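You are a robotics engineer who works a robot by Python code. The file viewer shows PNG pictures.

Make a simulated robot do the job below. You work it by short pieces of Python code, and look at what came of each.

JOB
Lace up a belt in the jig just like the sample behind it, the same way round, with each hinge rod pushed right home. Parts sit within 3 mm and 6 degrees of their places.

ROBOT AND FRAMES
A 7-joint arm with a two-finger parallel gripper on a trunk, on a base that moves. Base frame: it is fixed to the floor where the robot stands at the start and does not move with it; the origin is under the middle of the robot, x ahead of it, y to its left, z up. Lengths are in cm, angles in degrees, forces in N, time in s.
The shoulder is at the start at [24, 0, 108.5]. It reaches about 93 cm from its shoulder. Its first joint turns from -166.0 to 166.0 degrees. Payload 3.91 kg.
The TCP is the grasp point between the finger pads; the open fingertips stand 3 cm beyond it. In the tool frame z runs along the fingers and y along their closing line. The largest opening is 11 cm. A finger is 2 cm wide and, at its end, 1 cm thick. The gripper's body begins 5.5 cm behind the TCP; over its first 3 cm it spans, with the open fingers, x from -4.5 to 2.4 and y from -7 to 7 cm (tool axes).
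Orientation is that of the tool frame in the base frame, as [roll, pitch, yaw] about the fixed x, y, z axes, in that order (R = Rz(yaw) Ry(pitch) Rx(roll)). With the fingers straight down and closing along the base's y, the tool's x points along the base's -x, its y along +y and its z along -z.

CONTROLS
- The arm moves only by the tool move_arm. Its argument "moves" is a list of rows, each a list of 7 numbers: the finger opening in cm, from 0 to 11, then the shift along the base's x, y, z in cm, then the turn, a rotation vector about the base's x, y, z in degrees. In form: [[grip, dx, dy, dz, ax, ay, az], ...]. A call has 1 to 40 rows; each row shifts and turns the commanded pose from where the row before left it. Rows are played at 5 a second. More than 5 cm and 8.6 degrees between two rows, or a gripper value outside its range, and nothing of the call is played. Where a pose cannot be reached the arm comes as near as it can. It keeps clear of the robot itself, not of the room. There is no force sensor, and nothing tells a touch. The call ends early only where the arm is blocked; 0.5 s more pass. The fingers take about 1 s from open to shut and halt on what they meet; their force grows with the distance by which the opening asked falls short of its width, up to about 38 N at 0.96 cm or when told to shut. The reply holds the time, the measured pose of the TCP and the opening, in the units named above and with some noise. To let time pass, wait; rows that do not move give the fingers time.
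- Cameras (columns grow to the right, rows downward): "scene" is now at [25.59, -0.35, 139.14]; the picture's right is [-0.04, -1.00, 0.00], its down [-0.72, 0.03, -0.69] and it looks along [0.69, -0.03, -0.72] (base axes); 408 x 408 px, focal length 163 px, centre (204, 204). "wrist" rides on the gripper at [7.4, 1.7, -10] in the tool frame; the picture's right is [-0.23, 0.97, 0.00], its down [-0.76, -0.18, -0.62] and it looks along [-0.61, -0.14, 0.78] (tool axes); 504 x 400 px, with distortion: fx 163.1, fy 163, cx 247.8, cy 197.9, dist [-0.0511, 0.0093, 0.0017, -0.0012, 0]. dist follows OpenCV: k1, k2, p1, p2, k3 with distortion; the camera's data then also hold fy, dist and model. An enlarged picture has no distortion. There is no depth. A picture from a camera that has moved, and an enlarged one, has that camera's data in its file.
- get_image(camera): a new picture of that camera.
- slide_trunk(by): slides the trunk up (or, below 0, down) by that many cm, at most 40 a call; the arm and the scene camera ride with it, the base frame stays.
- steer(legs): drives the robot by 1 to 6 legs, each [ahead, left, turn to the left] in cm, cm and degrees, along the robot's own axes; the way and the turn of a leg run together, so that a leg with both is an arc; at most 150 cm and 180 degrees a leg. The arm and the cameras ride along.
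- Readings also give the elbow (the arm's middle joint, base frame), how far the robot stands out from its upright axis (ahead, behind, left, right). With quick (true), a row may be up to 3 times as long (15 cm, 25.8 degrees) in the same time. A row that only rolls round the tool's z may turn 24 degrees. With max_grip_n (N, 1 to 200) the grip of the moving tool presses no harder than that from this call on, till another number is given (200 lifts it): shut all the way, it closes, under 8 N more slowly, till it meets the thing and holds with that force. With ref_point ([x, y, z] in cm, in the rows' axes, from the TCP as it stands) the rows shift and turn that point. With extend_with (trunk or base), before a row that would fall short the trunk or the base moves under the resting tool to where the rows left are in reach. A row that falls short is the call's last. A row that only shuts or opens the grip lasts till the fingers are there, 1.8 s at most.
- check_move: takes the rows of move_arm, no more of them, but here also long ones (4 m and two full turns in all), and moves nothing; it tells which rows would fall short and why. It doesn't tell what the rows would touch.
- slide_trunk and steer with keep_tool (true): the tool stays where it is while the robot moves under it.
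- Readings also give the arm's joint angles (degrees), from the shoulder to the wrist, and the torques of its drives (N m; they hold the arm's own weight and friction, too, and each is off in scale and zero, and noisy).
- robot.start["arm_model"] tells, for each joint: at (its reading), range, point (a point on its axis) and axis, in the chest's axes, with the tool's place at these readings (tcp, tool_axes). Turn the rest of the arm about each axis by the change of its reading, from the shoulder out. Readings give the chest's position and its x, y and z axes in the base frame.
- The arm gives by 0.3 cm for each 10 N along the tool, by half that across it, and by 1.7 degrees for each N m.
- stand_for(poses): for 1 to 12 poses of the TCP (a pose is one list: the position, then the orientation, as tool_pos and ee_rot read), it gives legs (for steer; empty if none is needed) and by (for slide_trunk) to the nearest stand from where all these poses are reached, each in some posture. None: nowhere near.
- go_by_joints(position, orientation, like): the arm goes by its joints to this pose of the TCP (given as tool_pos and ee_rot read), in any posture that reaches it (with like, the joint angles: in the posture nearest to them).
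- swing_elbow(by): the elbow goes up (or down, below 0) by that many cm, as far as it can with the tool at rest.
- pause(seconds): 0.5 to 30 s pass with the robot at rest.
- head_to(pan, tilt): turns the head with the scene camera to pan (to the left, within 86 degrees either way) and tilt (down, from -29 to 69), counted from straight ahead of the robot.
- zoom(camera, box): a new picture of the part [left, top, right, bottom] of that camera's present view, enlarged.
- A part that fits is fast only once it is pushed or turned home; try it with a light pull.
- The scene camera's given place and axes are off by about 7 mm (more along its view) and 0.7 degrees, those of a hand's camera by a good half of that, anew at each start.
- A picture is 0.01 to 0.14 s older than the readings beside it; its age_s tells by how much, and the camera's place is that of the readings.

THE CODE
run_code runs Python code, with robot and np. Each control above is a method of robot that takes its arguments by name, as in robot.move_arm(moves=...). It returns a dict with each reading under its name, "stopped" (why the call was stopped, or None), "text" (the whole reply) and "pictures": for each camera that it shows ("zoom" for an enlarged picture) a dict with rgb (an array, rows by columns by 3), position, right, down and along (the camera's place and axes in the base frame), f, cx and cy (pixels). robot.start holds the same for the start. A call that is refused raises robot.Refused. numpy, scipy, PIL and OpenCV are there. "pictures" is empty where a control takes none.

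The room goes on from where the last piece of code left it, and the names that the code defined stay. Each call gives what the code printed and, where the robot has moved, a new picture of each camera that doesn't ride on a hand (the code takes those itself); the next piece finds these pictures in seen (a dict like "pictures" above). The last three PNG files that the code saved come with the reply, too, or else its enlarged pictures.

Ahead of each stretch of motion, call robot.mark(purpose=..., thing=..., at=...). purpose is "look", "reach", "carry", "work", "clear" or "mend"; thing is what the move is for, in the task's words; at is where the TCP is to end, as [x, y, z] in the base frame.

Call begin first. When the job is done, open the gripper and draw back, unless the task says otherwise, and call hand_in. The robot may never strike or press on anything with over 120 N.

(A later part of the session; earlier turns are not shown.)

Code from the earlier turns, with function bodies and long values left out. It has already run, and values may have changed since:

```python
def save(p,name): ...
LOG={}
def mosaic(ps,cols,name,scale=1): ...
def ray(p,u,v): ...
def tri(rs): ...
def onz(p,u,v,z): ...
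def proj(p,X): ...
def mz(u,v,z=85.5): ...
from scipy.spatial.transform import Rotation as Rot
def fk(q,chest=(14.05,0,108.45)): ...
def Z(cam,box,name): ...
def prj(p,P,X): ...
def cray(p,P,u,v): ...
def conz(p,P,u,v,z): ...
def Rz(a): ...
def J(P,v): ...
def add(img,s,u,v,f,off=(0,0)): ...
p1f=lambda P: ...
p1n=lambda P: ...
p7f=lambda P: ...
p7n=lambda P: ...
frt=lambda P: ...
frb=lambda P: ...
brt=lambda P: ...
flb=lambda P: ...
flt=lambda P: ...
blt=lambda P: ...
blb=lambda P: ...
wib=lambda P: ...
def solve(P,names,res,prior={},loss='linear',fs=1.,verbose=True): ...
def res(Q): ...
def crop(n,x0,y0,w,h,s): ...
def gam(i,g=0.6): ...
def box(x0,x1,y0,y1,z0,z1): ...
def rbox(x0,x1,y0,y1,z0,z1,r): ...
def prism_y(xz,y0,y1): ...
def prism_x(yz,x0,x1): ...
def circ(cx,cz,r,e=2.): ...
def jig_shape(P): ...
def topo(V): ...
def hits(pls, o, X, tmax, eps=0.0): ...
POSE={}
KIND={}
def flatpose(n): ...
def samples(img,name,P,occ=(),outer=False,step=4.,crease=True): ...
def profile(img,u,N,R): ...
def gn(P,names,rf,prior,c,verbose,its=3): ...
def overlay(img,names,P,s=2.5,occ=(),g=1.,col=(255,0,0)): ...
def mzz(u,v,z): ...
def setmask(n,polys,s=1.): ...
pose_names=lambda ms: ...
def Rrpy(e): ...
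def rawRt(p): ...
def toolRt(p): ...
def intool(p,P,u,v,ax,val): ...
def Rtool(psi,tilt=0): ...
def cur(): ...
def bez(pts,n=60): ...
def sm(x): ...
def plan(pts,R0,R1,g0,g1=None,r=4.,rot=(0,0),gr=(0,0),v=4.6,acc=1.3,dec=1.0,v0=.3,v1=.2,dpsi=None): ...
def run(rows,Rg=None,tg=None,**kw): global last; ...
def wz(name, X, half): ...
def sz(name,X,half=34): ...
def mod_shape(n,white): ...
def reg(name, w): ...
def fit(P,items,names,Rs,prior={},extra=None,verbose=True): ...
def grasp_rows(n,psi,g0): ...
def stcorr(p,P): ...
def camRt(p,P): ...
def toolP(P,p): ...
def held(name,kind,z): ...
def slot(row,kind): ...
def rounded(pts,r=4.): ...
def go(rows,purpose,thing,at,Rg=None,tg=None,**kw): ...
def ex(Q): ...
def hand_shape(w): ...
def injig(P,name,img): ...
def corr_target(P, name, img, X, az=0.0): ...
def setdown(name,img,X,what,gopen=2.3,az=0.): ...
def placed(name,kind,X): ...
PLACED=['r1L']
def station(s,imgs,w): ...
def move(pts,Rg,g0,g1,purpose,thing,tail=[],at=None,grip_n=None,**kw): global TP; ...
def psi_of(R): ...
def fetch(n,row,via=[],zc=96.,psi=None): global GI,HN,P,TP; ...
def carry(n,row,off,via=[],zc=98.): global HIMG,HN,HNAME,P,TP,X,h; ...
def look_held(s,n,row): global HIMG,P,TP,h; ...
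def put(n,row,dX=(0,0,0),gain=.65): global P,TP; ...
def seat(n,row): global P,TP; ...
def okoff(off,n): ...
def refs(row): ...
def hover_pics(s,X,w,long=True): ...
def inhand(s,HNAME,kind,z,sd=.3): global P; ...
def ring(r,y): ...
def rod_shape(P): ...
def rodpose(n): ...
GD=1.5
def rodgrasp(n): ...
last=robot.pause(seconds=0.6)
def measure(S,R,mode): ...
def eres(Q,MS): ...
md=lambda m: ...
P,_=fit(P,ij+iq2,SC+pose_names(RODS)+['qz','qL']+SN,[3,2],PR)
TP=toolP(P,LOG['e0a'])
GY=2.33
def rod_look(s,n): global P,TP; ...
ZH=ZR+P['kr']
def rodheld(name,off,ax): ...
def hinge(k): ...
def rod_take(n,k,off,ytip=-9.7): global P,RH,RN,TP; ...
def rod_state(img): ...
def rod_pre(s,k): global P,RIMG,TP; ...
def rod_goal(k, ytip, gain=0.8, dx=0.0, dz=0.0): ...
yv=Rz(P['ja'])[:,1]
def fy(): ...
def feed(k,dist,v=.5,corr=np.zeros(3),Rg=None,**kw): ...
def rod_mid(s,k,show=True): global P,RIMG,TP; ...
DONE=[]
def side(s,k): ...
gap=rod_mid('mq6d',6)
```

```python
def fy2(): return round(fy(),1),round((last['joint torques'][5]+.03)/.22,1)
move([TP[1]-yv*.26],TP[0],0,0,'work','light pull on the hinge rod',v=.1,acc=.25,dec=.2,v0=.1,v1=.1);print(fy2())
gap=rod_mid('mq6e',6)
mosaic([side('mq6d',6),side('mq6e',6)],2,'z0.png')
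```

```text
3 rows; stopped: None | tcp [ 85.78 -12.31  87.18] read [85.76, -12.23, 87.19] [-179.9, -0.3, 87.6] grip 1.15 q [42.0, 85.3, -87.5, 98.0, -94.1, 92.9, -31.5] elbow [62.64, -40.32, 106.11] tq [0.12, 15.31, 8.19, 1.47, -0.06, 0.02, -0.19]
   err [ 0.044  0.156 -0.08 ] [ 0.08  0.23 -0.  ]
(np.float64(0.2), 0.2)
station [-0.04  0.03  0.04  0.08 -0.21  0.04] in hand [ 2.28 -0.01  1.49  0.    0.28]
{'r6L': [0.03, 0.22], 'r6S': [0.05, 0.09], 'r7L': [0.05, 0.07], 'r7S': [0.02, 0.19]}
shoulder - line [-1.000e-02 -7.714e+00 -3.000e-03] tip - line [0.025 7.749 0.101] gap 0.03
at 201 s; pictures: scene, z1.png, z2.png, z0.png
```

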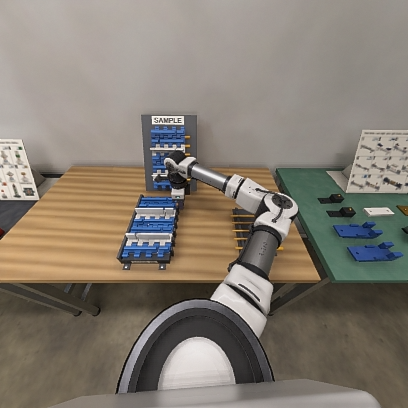

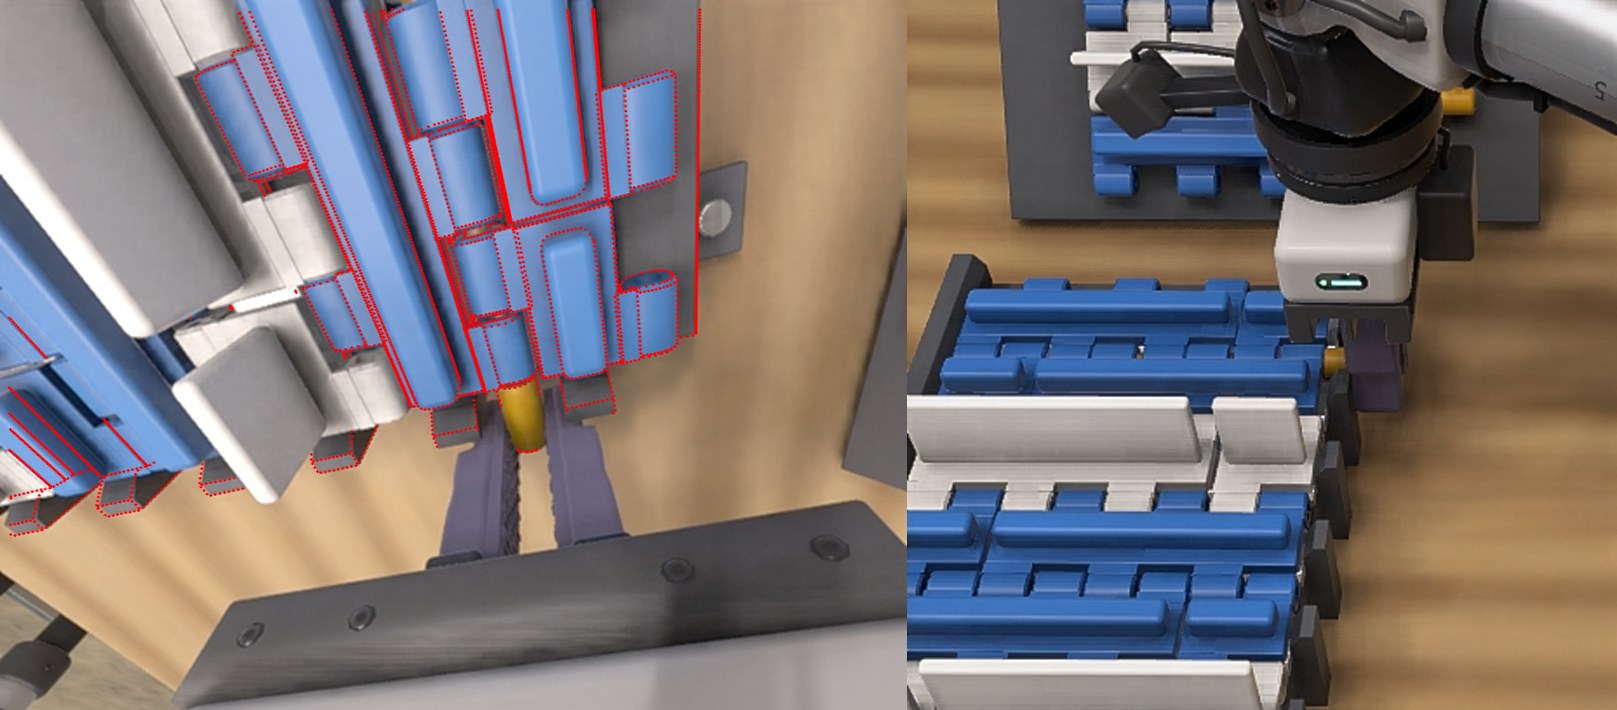

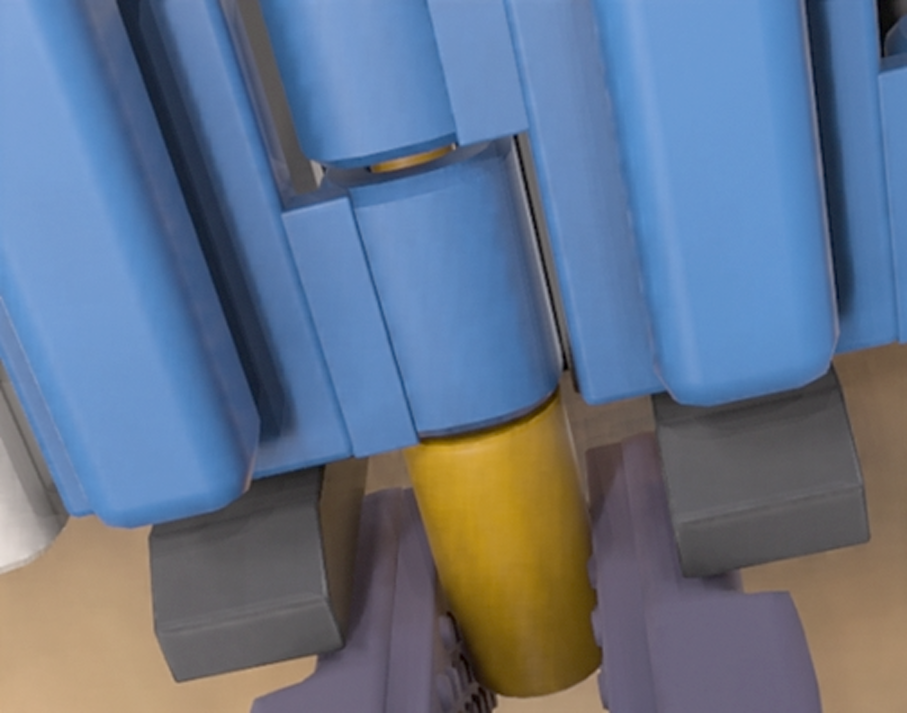

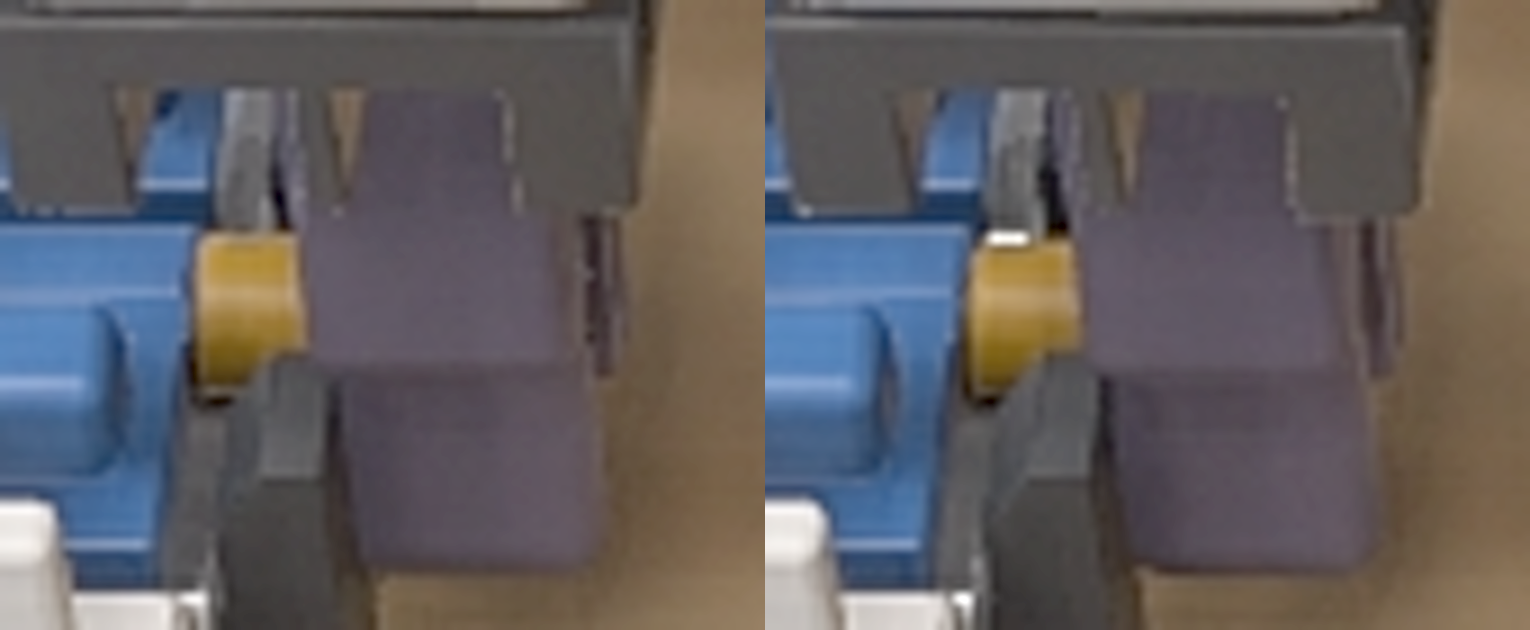

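```python
d=-yv*.3
go([[1.7,0,0,0,0,0,0],[1.7,*map(float,d),0,0,0],[1.7,0,0,0,0,0,0],[0,0,0,0,0,0,0]],'work','press the hinge rod home',TP[1]+d);TP=(TP[0],TP[1]+d)
P[RH+'dx']+=.28
gap=rod_mid('mq6f',6,False)
feed(6,gap+.04+.1+.22,v=.12);print(fy2());gap=rod_mid('mq6g',6)
mosaic([side('mq6f',6),side('mq6g',6)],2,'z0.png')
```

```text
4 rows; stopped: None | tcp [ 85.73 -12.71  87.16] read [85.69, -12.69, 87.19] [180.0, 0.2, 87.5] grip 1.08 q [42.2, 85.5, -87.7, 98.0, -94.2, 93.1, -31.7] elbow [62.63, -40.35, 105.83] tq [-0.61, 15.59, 8.31, 0.73, -0.02, 0.01, -0.18]
station [ 0.03  0.04  0.04  0.38 -0.32  0.09] in hand [ 2.63  0.    1.49 -0.04  0.29]
{'r6L': [0.01, 0.22], 'r6S': [0.05, 0.09], 'r7L': [0.04, 0.07], 'r7S': [0.01, 0.2]}
shoulder - line [ 0.049 -7.755 -0.041] tip - line [ 0.083  7.709 -0.02 ] gap 0.069
4 rows; stopped: None | tcp [ 85.76 -12.68  87.32] read [85.82, -12.47, 87.26] [-180.0, 0.5, 87.5] grip 1.07 q [41.8, 85.6, -87.7, 97.8, -94.2, 93.2, -31.5] elbow [62.93, -40.32, 106.34] tq [-3.65, 15.01, 8.73, 2.12, 0.45, -1.21, -0.06]
   err [-0.012 -0.439  0.12 ] [-0.62  0.37 -0.16]
   force -7.0
(np.float64(-7.0), -5.4)
!! reckoned and read pose differ [ 0.01  0.31 -0.08  0.25 -0.15  0.07]
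station [ 0.01  0.16 -0.1   0.2  -0.34  0.12] in hand [ 2.64  0.    1.49 -0.02  0.26]
{'r6L': [0.04, 0.23], 'r6S': [0.05, 0.09], 'r7L': [0.05, 0.08], 'r7S': [0.01, 0.19]}
shoulder - line [ 0.041 -7.609 -0.039] tip - line [ 0.078  7.854 -0.125] gap -0.067
at 204 s; pictures: scene, z1.png, z2.png, z0.png
```

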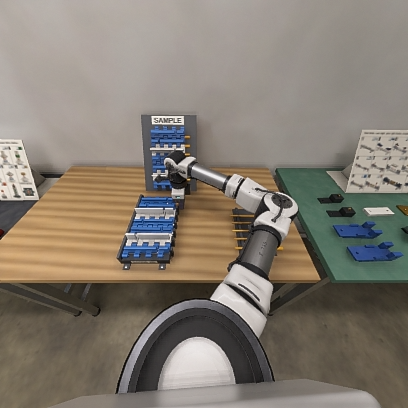

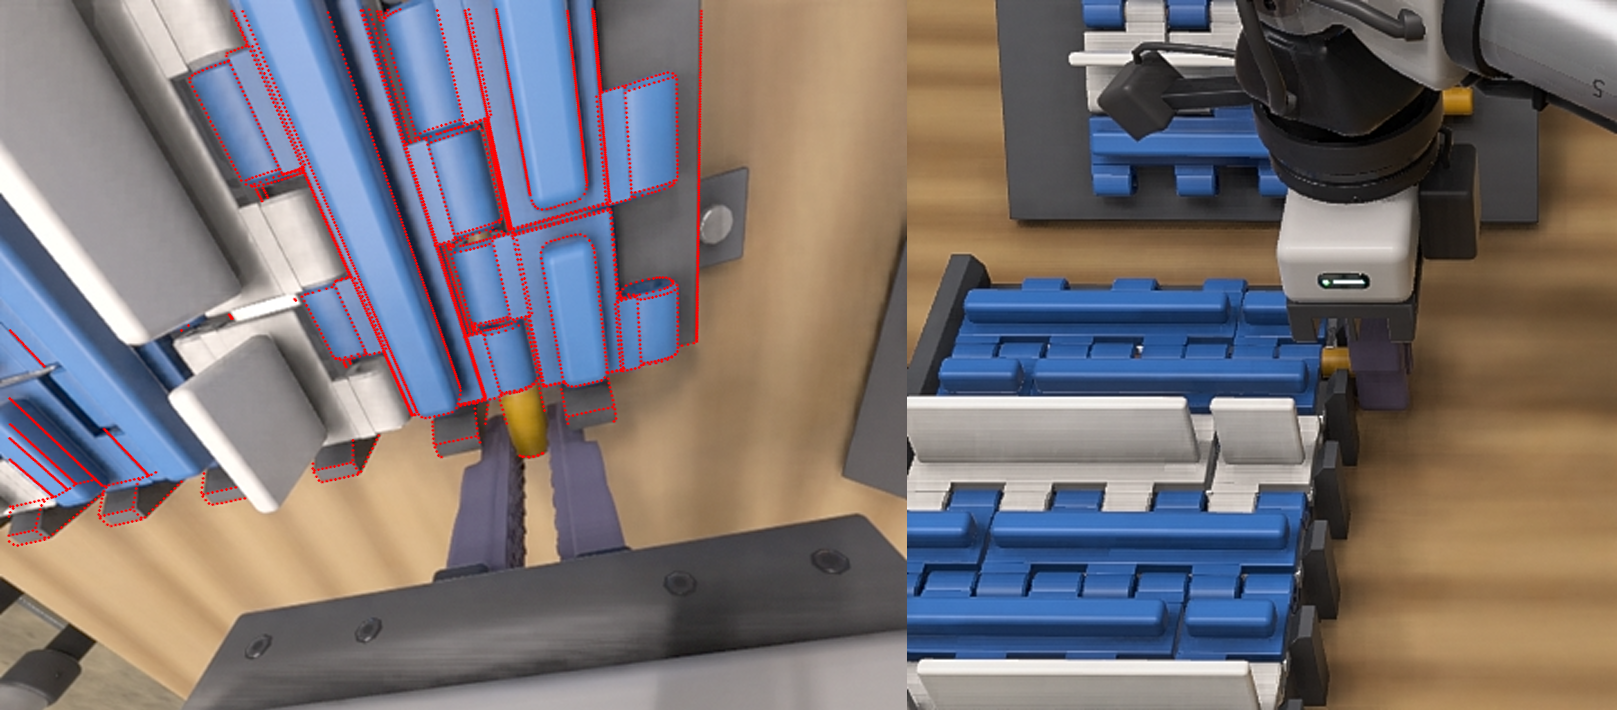

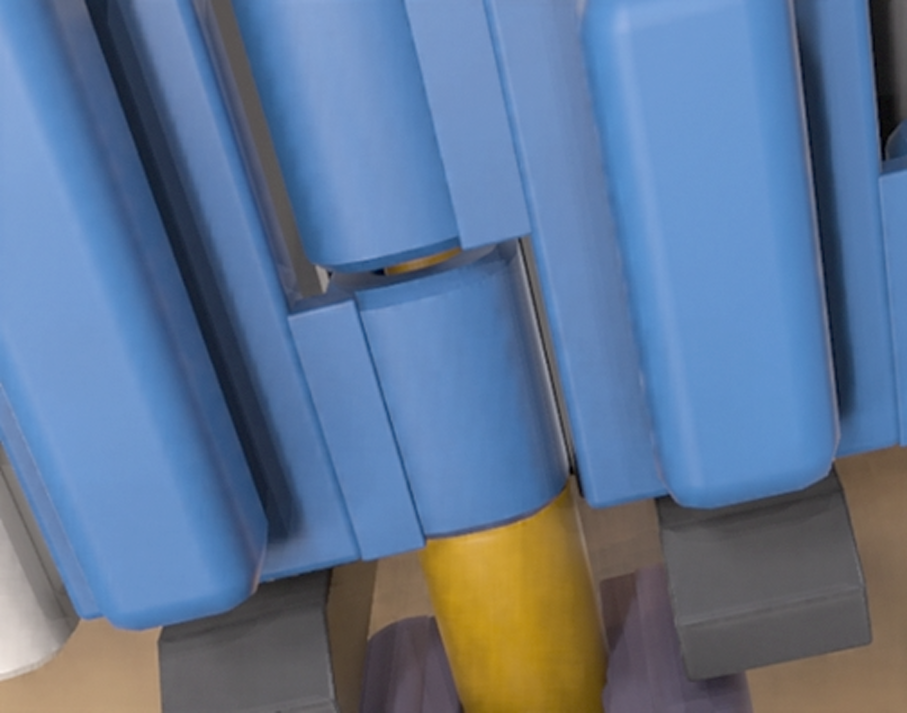

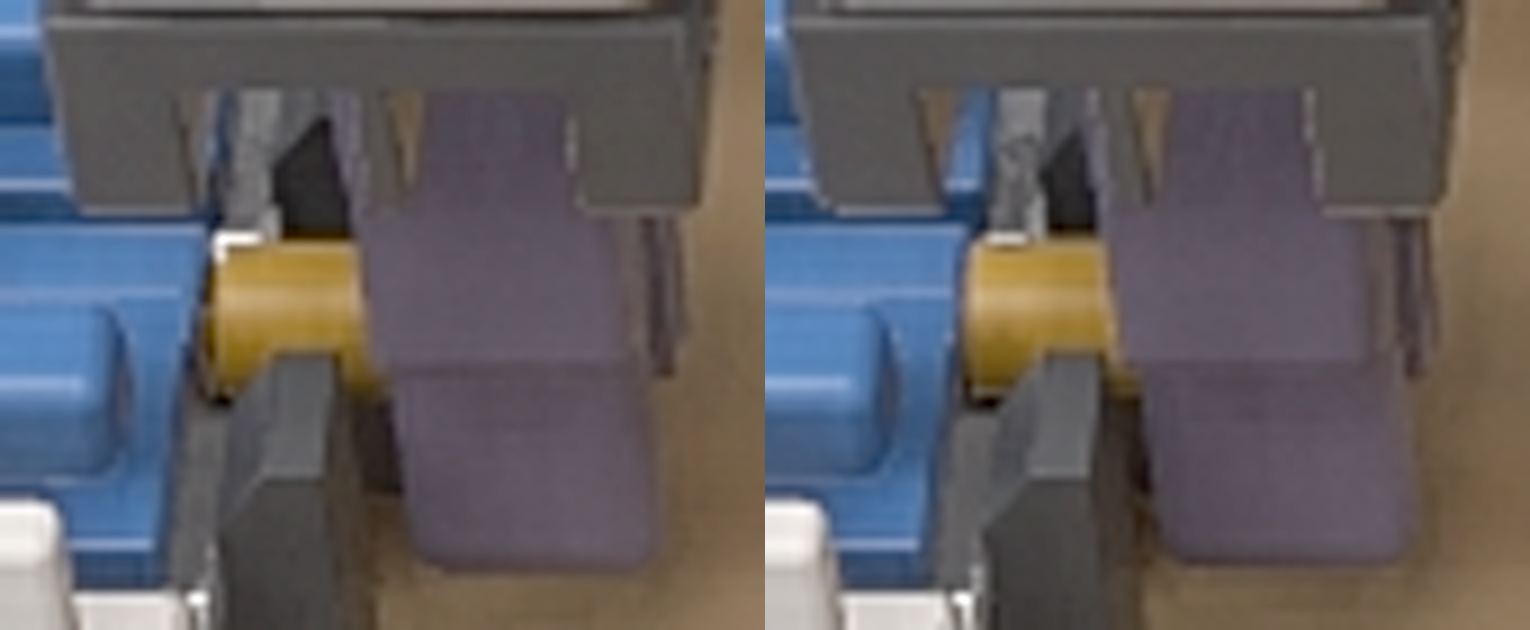

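```python
move([TP[1]+yv*.32],TP[0],0,0,'work','press the hinge rod home',v=.12,acc=.25,dec=.2,v0=.1,v1=.1);print(fy2())
gap=rod_mid('mq6h',6)
mosaic([side('mq6g',6),side('mq6h',6)],2,'z0.png')
```

```text
3 rows; stopped: None | tcp [ 85.85 -12.65  87.16] read [85.81, -12.44, 87.27] [179.9, 0.7, 87.3] grip 1.07 q [41.6, 85.7, -87.8, 97.8, -94.3, 93.4, -31.1] elbow [62.75, -39.99, 106.11] tq [-6.87, 14.02, 9.58, 3.61, 1.29, -2.3, -0.11]
   err [ 0.069 -0.447 -0.064] [-0.57  0.4  -0.19]
(np.float64(-13.2), -10.3)
!! reckoned and read pose differ [-0.05  0.31  0.05  0.23 -0.16  0.08]
station [-0.07  0.15  0.06  0.2  -0.36 -0.01] in hand [ 2.64 -0.01  1.49 -0.03  0.26]
{'r6L': [0.04, 0.23], 'r6S': [0.05, 0.09], 'r7L': [0.06, 0.08], 'r7S': [0.02, 0.19]}
shoulder - line [ 0.043 -7.602 -0.051] tip - line [ 0.138  7.861 -0.238] gap -0.071
at 204 s; pictures: scene, z1.png, z2.png, z0.png
```

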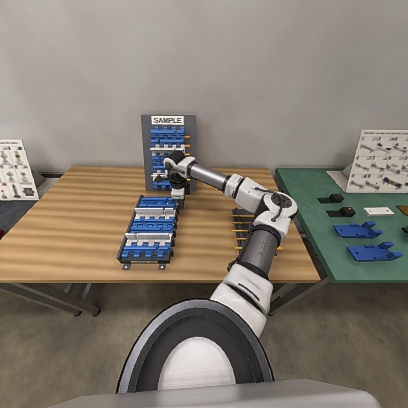

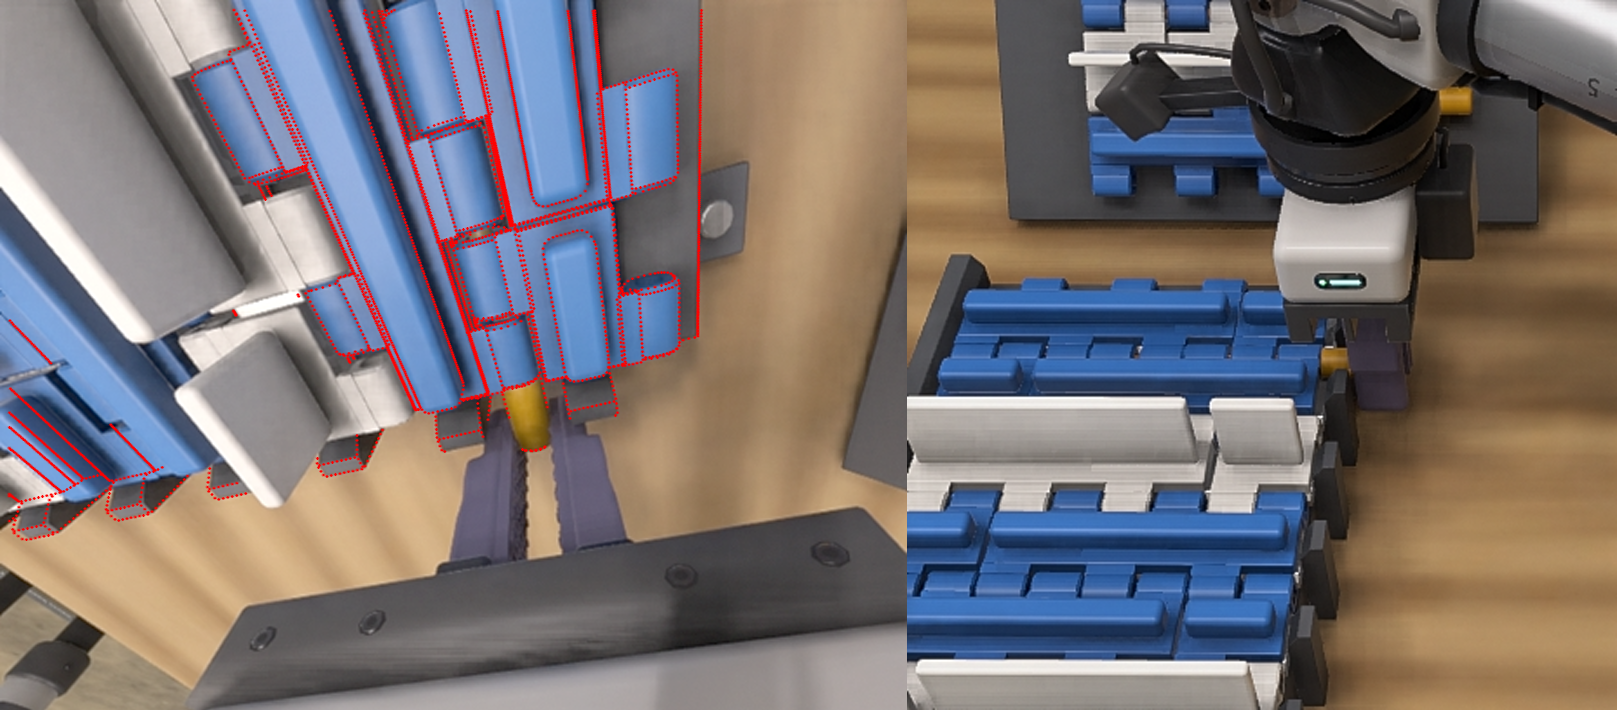

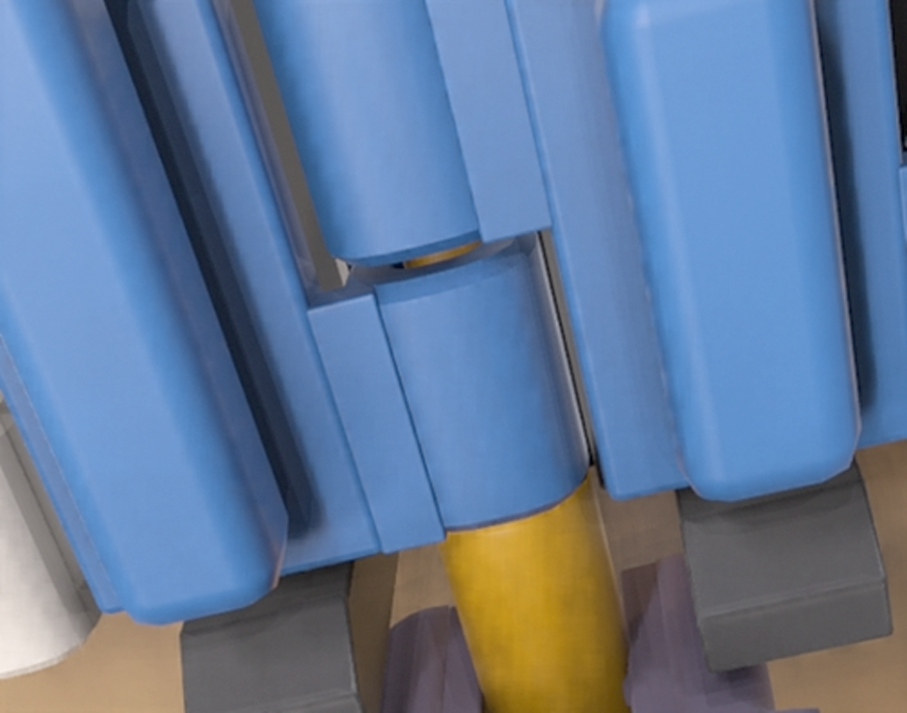

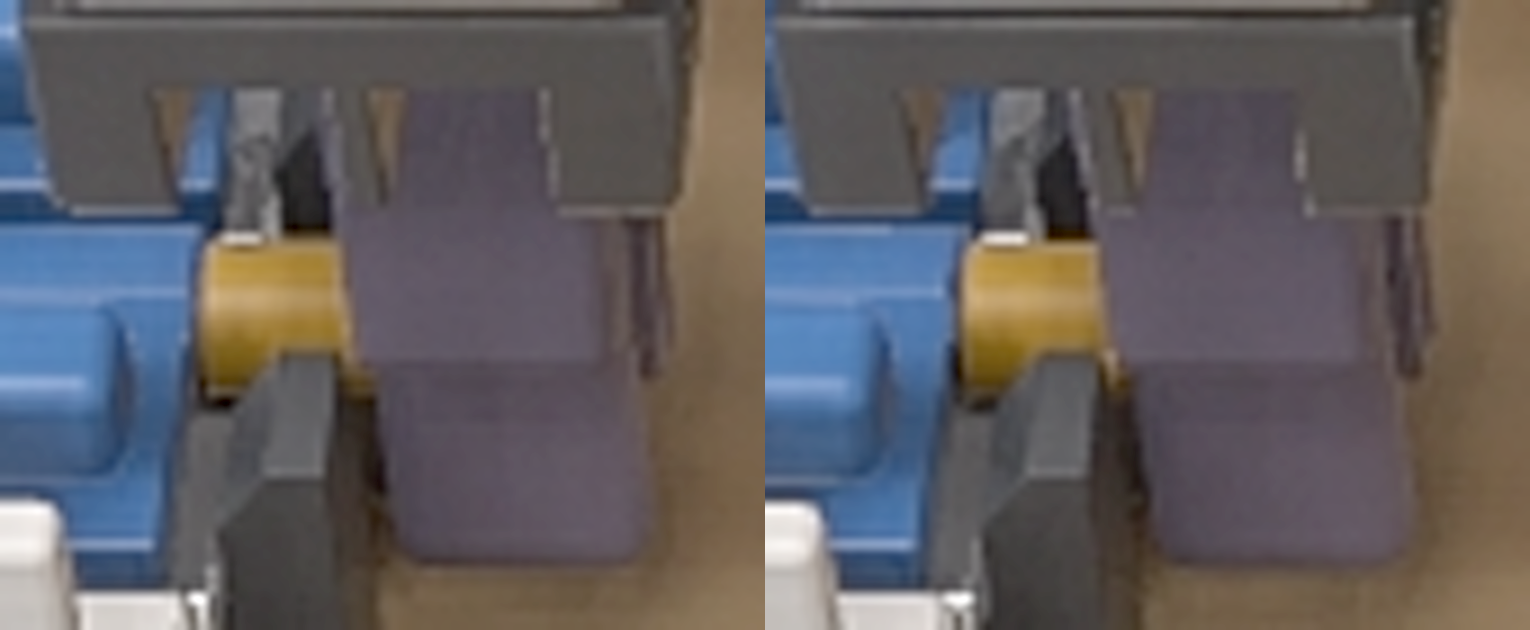

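```python
move([TP[1]-yv*.9],TP[0],0,0,'work','light pull on the hinge rod',v=.25,acc=.25,dec=.1,v0=.1,v1=.08);print(fy2())
TP=cur();gap=rod_mid('mq6i',6)
mosaic([side('mq6h',6),side('mq6i',6)],2,'z0.png')
```

```text
5 rows; stopped: None | tcp [ 85.69 -12.72  87.27] read [85.75, -12.79, 87.11] [-180.0, 0.1, 87.6] grip 1.07 q [42.3, 85.6, -87.8, 98.1, -94.1, 93.0, -31.8] elbow [62.67, -40.5, 105.96] tq [-0.27, 15.05, 8.23, 1.44, -0.08, -0.02, -0.1]
   err [-0.048  0.678  0.048] [0.38 0.28 0.13]
(np.float64(-0.5), 0.0)
station [ 0.05 -0.   -0.06  0.24 -0.34  0.13] in hand [ 2.6   0.    1.48 -0.03  0.28]
{'r6L': [0.02, 0.23], 'r6S': [0.05, 0.09], 'r7L': [0.04, 0.08], 'r7S': [0.01, 0.2]}
shoulder - line [ 0.029 -7.854 -0.028] tip - line [ 0.059  7.61  -0.048] gap 0.182
at 206 s; pictures: scene, z1.png, z2.png, z0.png
```

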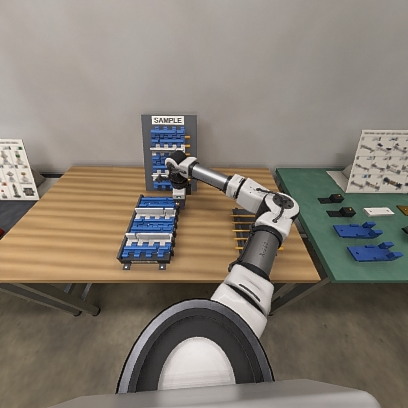

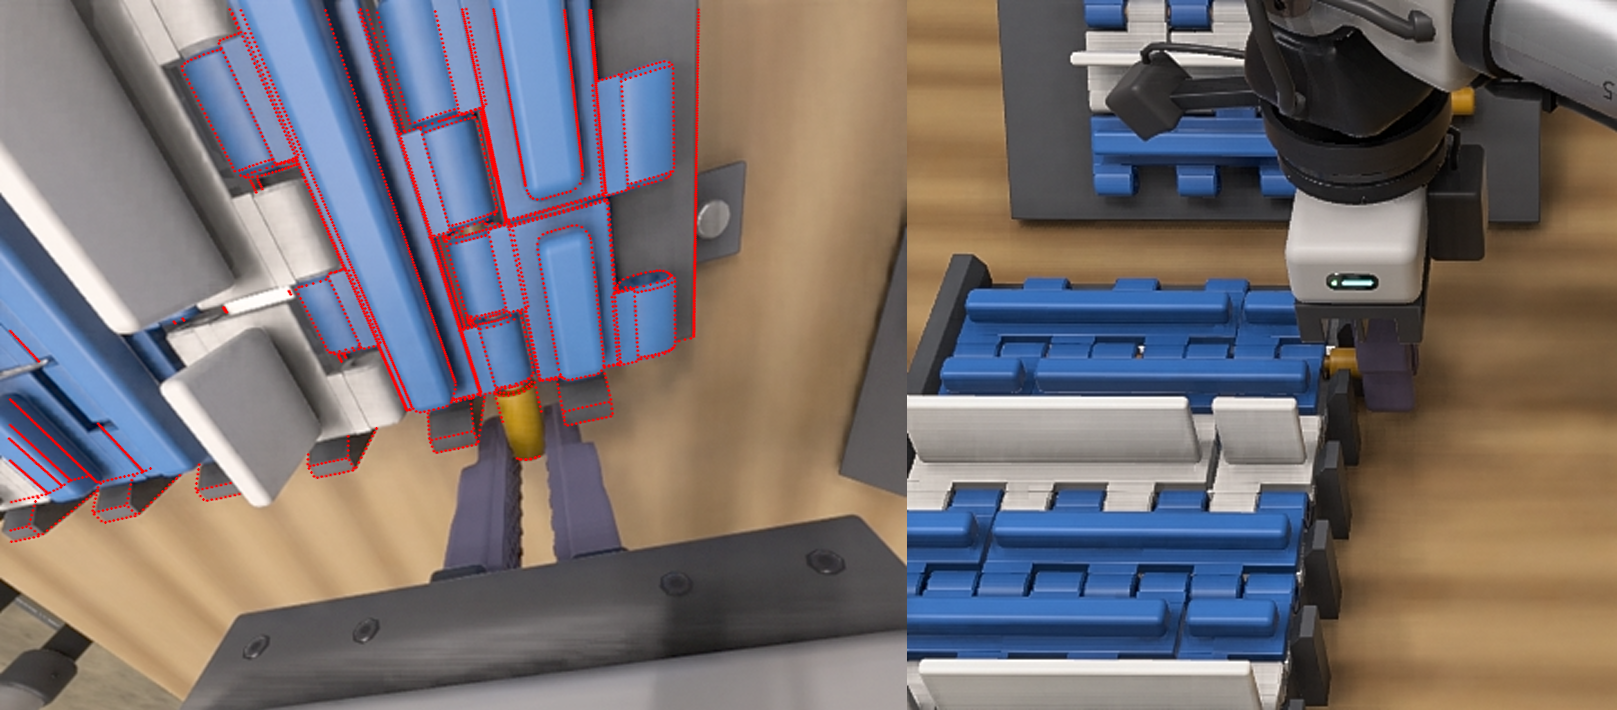

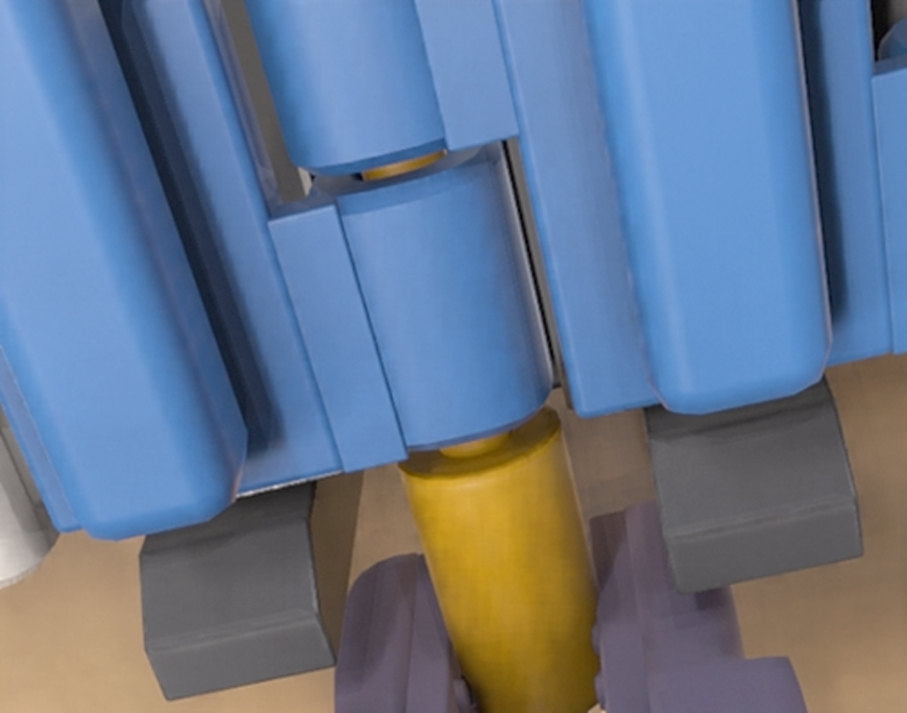

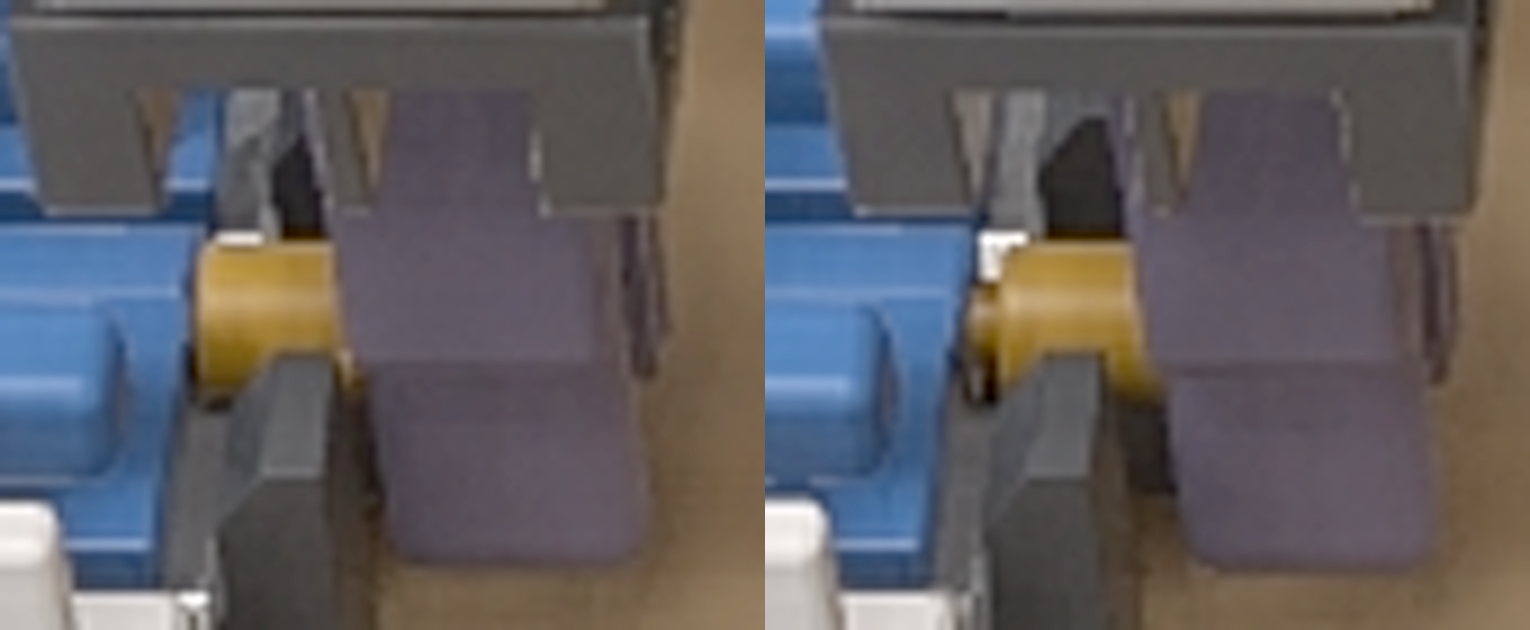

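```python
move([TP[1]+yv*.24],TP[0],0,0,'work','push the hinge rod home',v=.12,acc=.25,dec=.1,v0=.1,v1=.08);print(fy2())
gap=rod_mid('mq6j',6)
# the sample, for the nominal seat of the heads
sz('sm0',[106,-6,97],36)
Rs=Rz(-2.53)@Rot.from_euler('y',-55,degrees=True).as_matrix()
P.update(mx=107.5,my=-6.9,mz=97,max=0,may=0,maz=0,mrod=0.)
def smp(X):
    def f(P,p):
        R=Rot.from_rotvec(np.radians([P['max'],P['may'],P['maz']])).as_matrix()@Rs;return R,np.array([P['mx'],P['my'],P['mz']])+R@X(P)
    return f
SM=[]
for m in PLACED:
    KIND['m'+m]=KIND[m];POSE['m'+m]=smp(lambda P,x=slot(int(m[1]),KIND[m]):x);SM.append('m'+m)
for k in range(1,7):
    KIND[f'mq{k}']='rod';POSE[f'mq{k}']=smp(lambda P,k=k:np.array([4*k-14,-7-P['kw']+P['mrod'],P['kr']]));SM.append(f'mq{k}')
pts=[('B0',948/3+1.3,458/3+.4,(4,-7.6,4.96)),('B0',903/3+1.3,941/3+.4,(-8,-7.6,4.96)),('B0',343/3+1.3,456/3+.4,(4,7.6,4.96)),('B0',313/3+1.3,940/3+.4,(-8,7.6,4.96)),('B0',1013/3+1.3,232/3+.4,(10,-10.3,.7)),('B0',936/3+1.3,1008/3+.4,(-10,-10.3,.7)),('A7',694/2.5,402/2.5,(4,-7.6,4.96)),('A7',685/2.5,769/2.5,(-8,-7.6,4.96)),('A7',767/2.5,241/2.5,(10,-10.3,.7))]
MN6=['mx','my','mz','max','may','maz']
P=gn(P,MN6,lambda Q:np.concatenate([prj(LOG[i],Q,smp(lambda P:np.array(x))(Q,None)[1])-[u,v] for i,u,v,x in pts]),{},100,True)
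its=[(i,m,'yellow' if KIND[m]=='rod' else 'any',SM) for i in ('sm0',) for m in SM]
P,_=fit(P,its,MN6+['mrod'],[4,3,2,2])
mosaic([overlay('sm0',SM,P,2.6,occ=SM)],1,'z0.png')
```

```text
3 rows; stopped: None | tcp [ 85.63 -12.58  87.41] read [85.7, -12.45, 87.21] [-180.0, 0.1, 87.6] grip 1.07 q [42.1, 85.7, -87.7, 98.1, -94.1, 93.1, -31.5] elbow [62.82, -40.19, 106.09] tq [-0.21, 15.78, 8.27, 0.76, 0.0, 0.09, -0.18]
   err [-0.121 -0.095  0.2  ] [-0.23  0.33 -0.15]
(np.float64(-0.4), 0.5)
station [ 0.08  0.05 -0.13  0.12 -0.25  0.05] in hand [ 2.58 -0.    1.49  0.    0.24]
{'r6L': [0.03, 0.22], 'r6S': [0.05, 0.09], 'r7L': [0.05, 0.07], 'r7S': [0.02, 0.19]}
shoulder - line [-0.023 -7.681  0.021] tip - line [ 0.024  7.782 -0.022] gap -0.002
n=18 med=0.41 mx=107.726(0.150) my=-6.537(0.077) mz=95.593(0.096) max=-1.139(0.291) may=-0.056(0.399) maz=-1.504(0.363)
n=3224 med=0.46 mx=107.447(0.025) my=-6.271(0.007) mz=95.819(0.014) max=0.253(0.094) may=-0.088(0.102) maz=0.325(0.155) mrod=-0.020(0.036)
at 207 s; pictures: scene, z1.png, z2.png, z0.png
```

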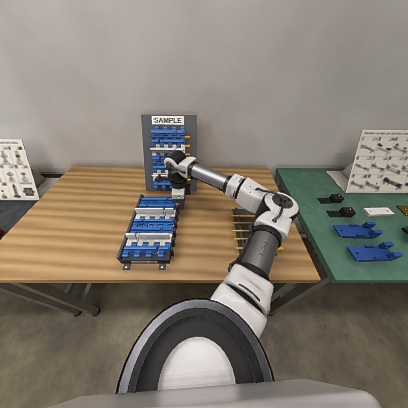

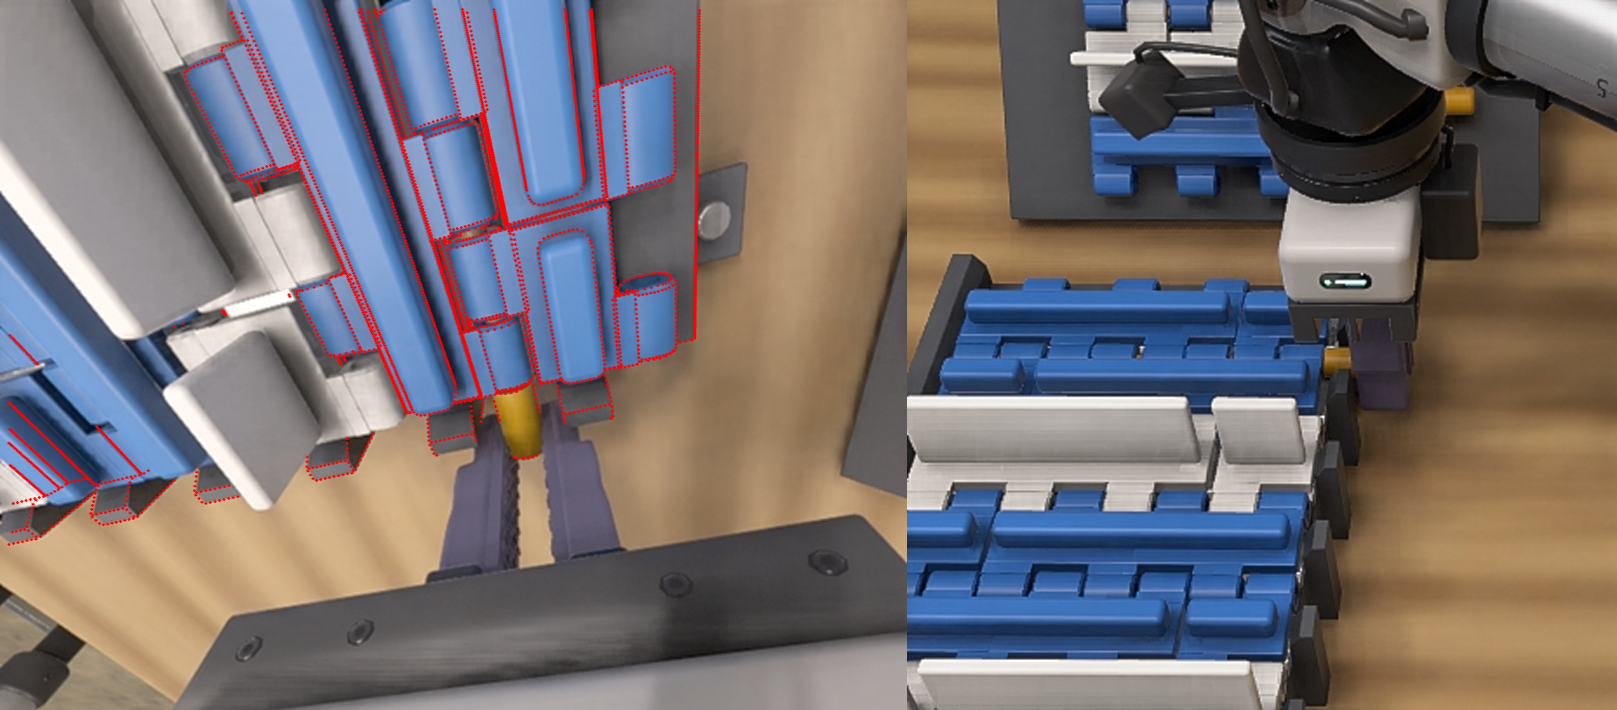

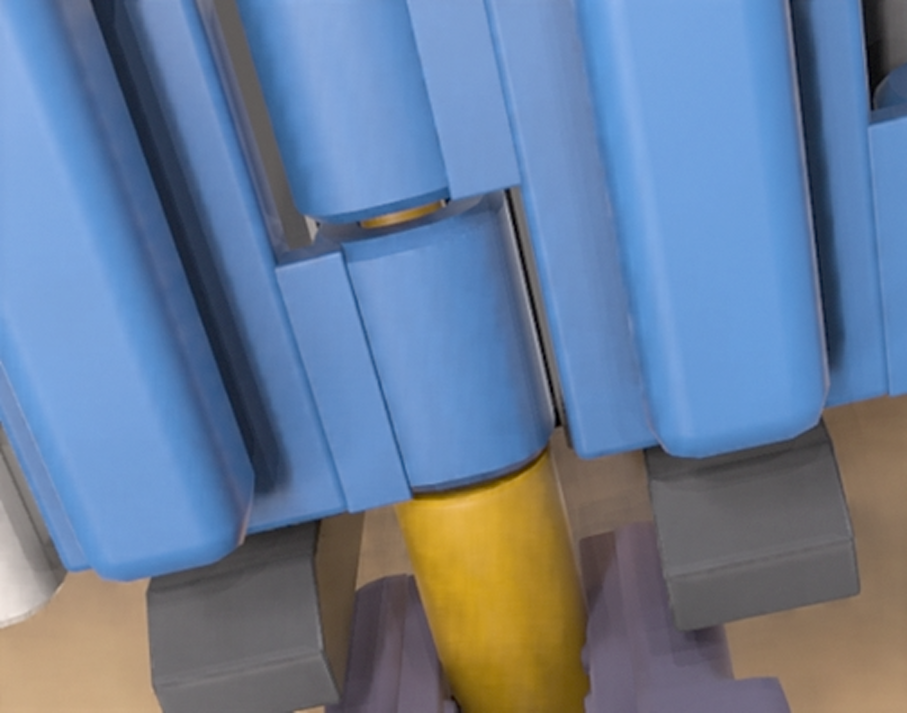

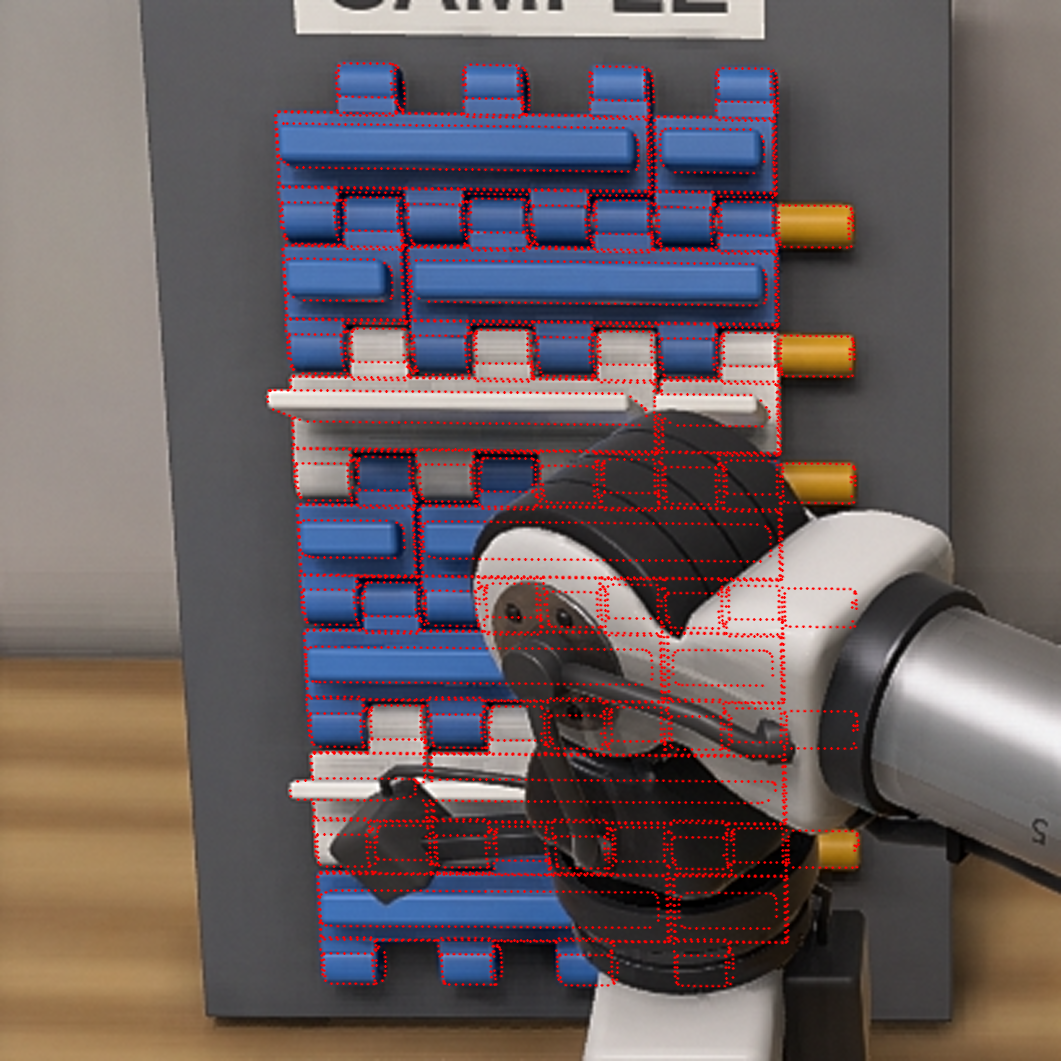

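```python
def rod_done(k):
    sh,tip=rod_state(RIMG);n=f'done{k}';KIND[n]='rod';DONE.append(n)
    P.update({n+'dx':float(sh[0]),n+'dy':float(sh[1]),n+'dz':ZH})
    POSE[n]=lambda P,p:(Rz(P['ja']),J(P,[P[n+'dx'],P[n+'dy'],P[n+'dz']]))
    robot.mark(purpose='clear',thing=f'hinge rod in hinge {k}',at=[float(a) for a in TP[1]]);run([[2.2,0,0,0,0,0,0]])
def rod_fetch(n):
    g=rodgrasp(n);t=TP[1];a=t-yv*3;a[2]=89.8
    move([t-yv*1.2,a-yv*4,[g[0],g[1],90.2],g],Rtool(P[n+'a']+90),2.2,2.2,'reach','hinge rod',r=[(.8,3),4,(6,2.6)],rot=(3,3),dec=.5,v1=.1)
    off=rod_look('f'+n,n);assert abs(off[0]-GY)<.2 and abs(off[1])<.25 and abs(off[2]-GD)<.25,off
    return off
GY=2.38
rod_done(6);off=rod_fetch('q5');rod_take('q5',5,off,ytip=-9.1);rod_pre('pq5',5)
```

```text
1 rows; stopped: None | tcp [ 85.63 -12.58  87.41] read [85.7, -12.45, 87.21] [-180.0, 0.1, 87.6] grip 2.16 q [42.1, 85.7, -87.7, 98.1, -94.1, 93.1, -31.5] elbow [62.82, -40.19, 106.09] tq [-0.35, 15.04, 8.2, 0.96, -0.1, -0.02, -0.13]
16 rows; stopped: None | tcp [ 78.64 -51.41  85.96] read [78.68, -51.34, 85.93] [-179.8, 0.0, 87.6] grip 2.16 q [81.3, 85.1, -88.1, 90.7, -94.8, 92.1, -78.1] elbow [42.93, -54.08, 105.77] tq [-0.79, 16.09, 8.15, 1.09, -0.08, -0.06, -0.19]
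   err [-0.03  -0.066 -0.092] [-0.05  0.2   0.17]
n=1833 med=0.22 fq5dx=0.018(0.004) fq5dy=0.051(0.009) fq5dz=0.134(0.010) fq5ax=-0.005(0.056) fq5ay=-0.164(0.037) fq5az=0.080(0.030)
shoulder in tool [2.4  0.02 1.54] axis in tool [ 1.      0.0043 -0.0011]
1 rows; stopped: None | tcp [ 78.66 -51.42  85.95] read [78.7, -51.35, 85.92] [-179.8, 0.0, 87.6] grip 1.13 q [81.3, 85.1, -88.1, 90.7, -94.8, 92.1, -78.2] elbow [42.93, -54.08, 105.77] tq [-0.36, 16.29, 8.24, 1.39, -0.04, -0.01, -0.14]
n=335 med=0.09 Hq5dx=2.410(0.020) Hq5dy=-0.021(0.005) Hq5dz=1.543(0.026) Hq5ay=-0.035(0.279) Hq5az=0.410(0.056)
17 rows; stopped: None | tcp [ 81.05 -28.96  87.15] read [81.15, -29.08, 87.32] [-179.8, -0.3, 87.6] grip 1.15 q [65.6, 84.7, -87.1, 106.8, -93.8, 94.2, -46.5] elbow [51.7, -50.23, 105.44] tq [-0.78, 13.94, 8.01, 1.4, -0.18, -0.11, -0.1]
   err [ 0.028  0.096 -0.151] [ 0.27  0.1  -0.22]
n=383 med=0.12 pq5dx=-0.029(0.045) pq5dy=-0.083(0.052) pq5dz=0.134(0.043) pq5ax=-0.118(0.099) pq5ay=-0.012(0.092) pq5az=0.089(0.097) Hq5dx=2.397(0.025) Hq5dy=0.063(0.005) Hq5dz=1.583(0.029) Hq5ay=-0.269(0.391) Hq5az=0.698(0.058)
shoulder - line [  0.086 -24.559  -0.051] tip - line [ 0.199 -9.096 -0.075]
jig shift in head picture 0.024 -0.007
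at 216 s; pictures: scene, z0.png, z1.png
```

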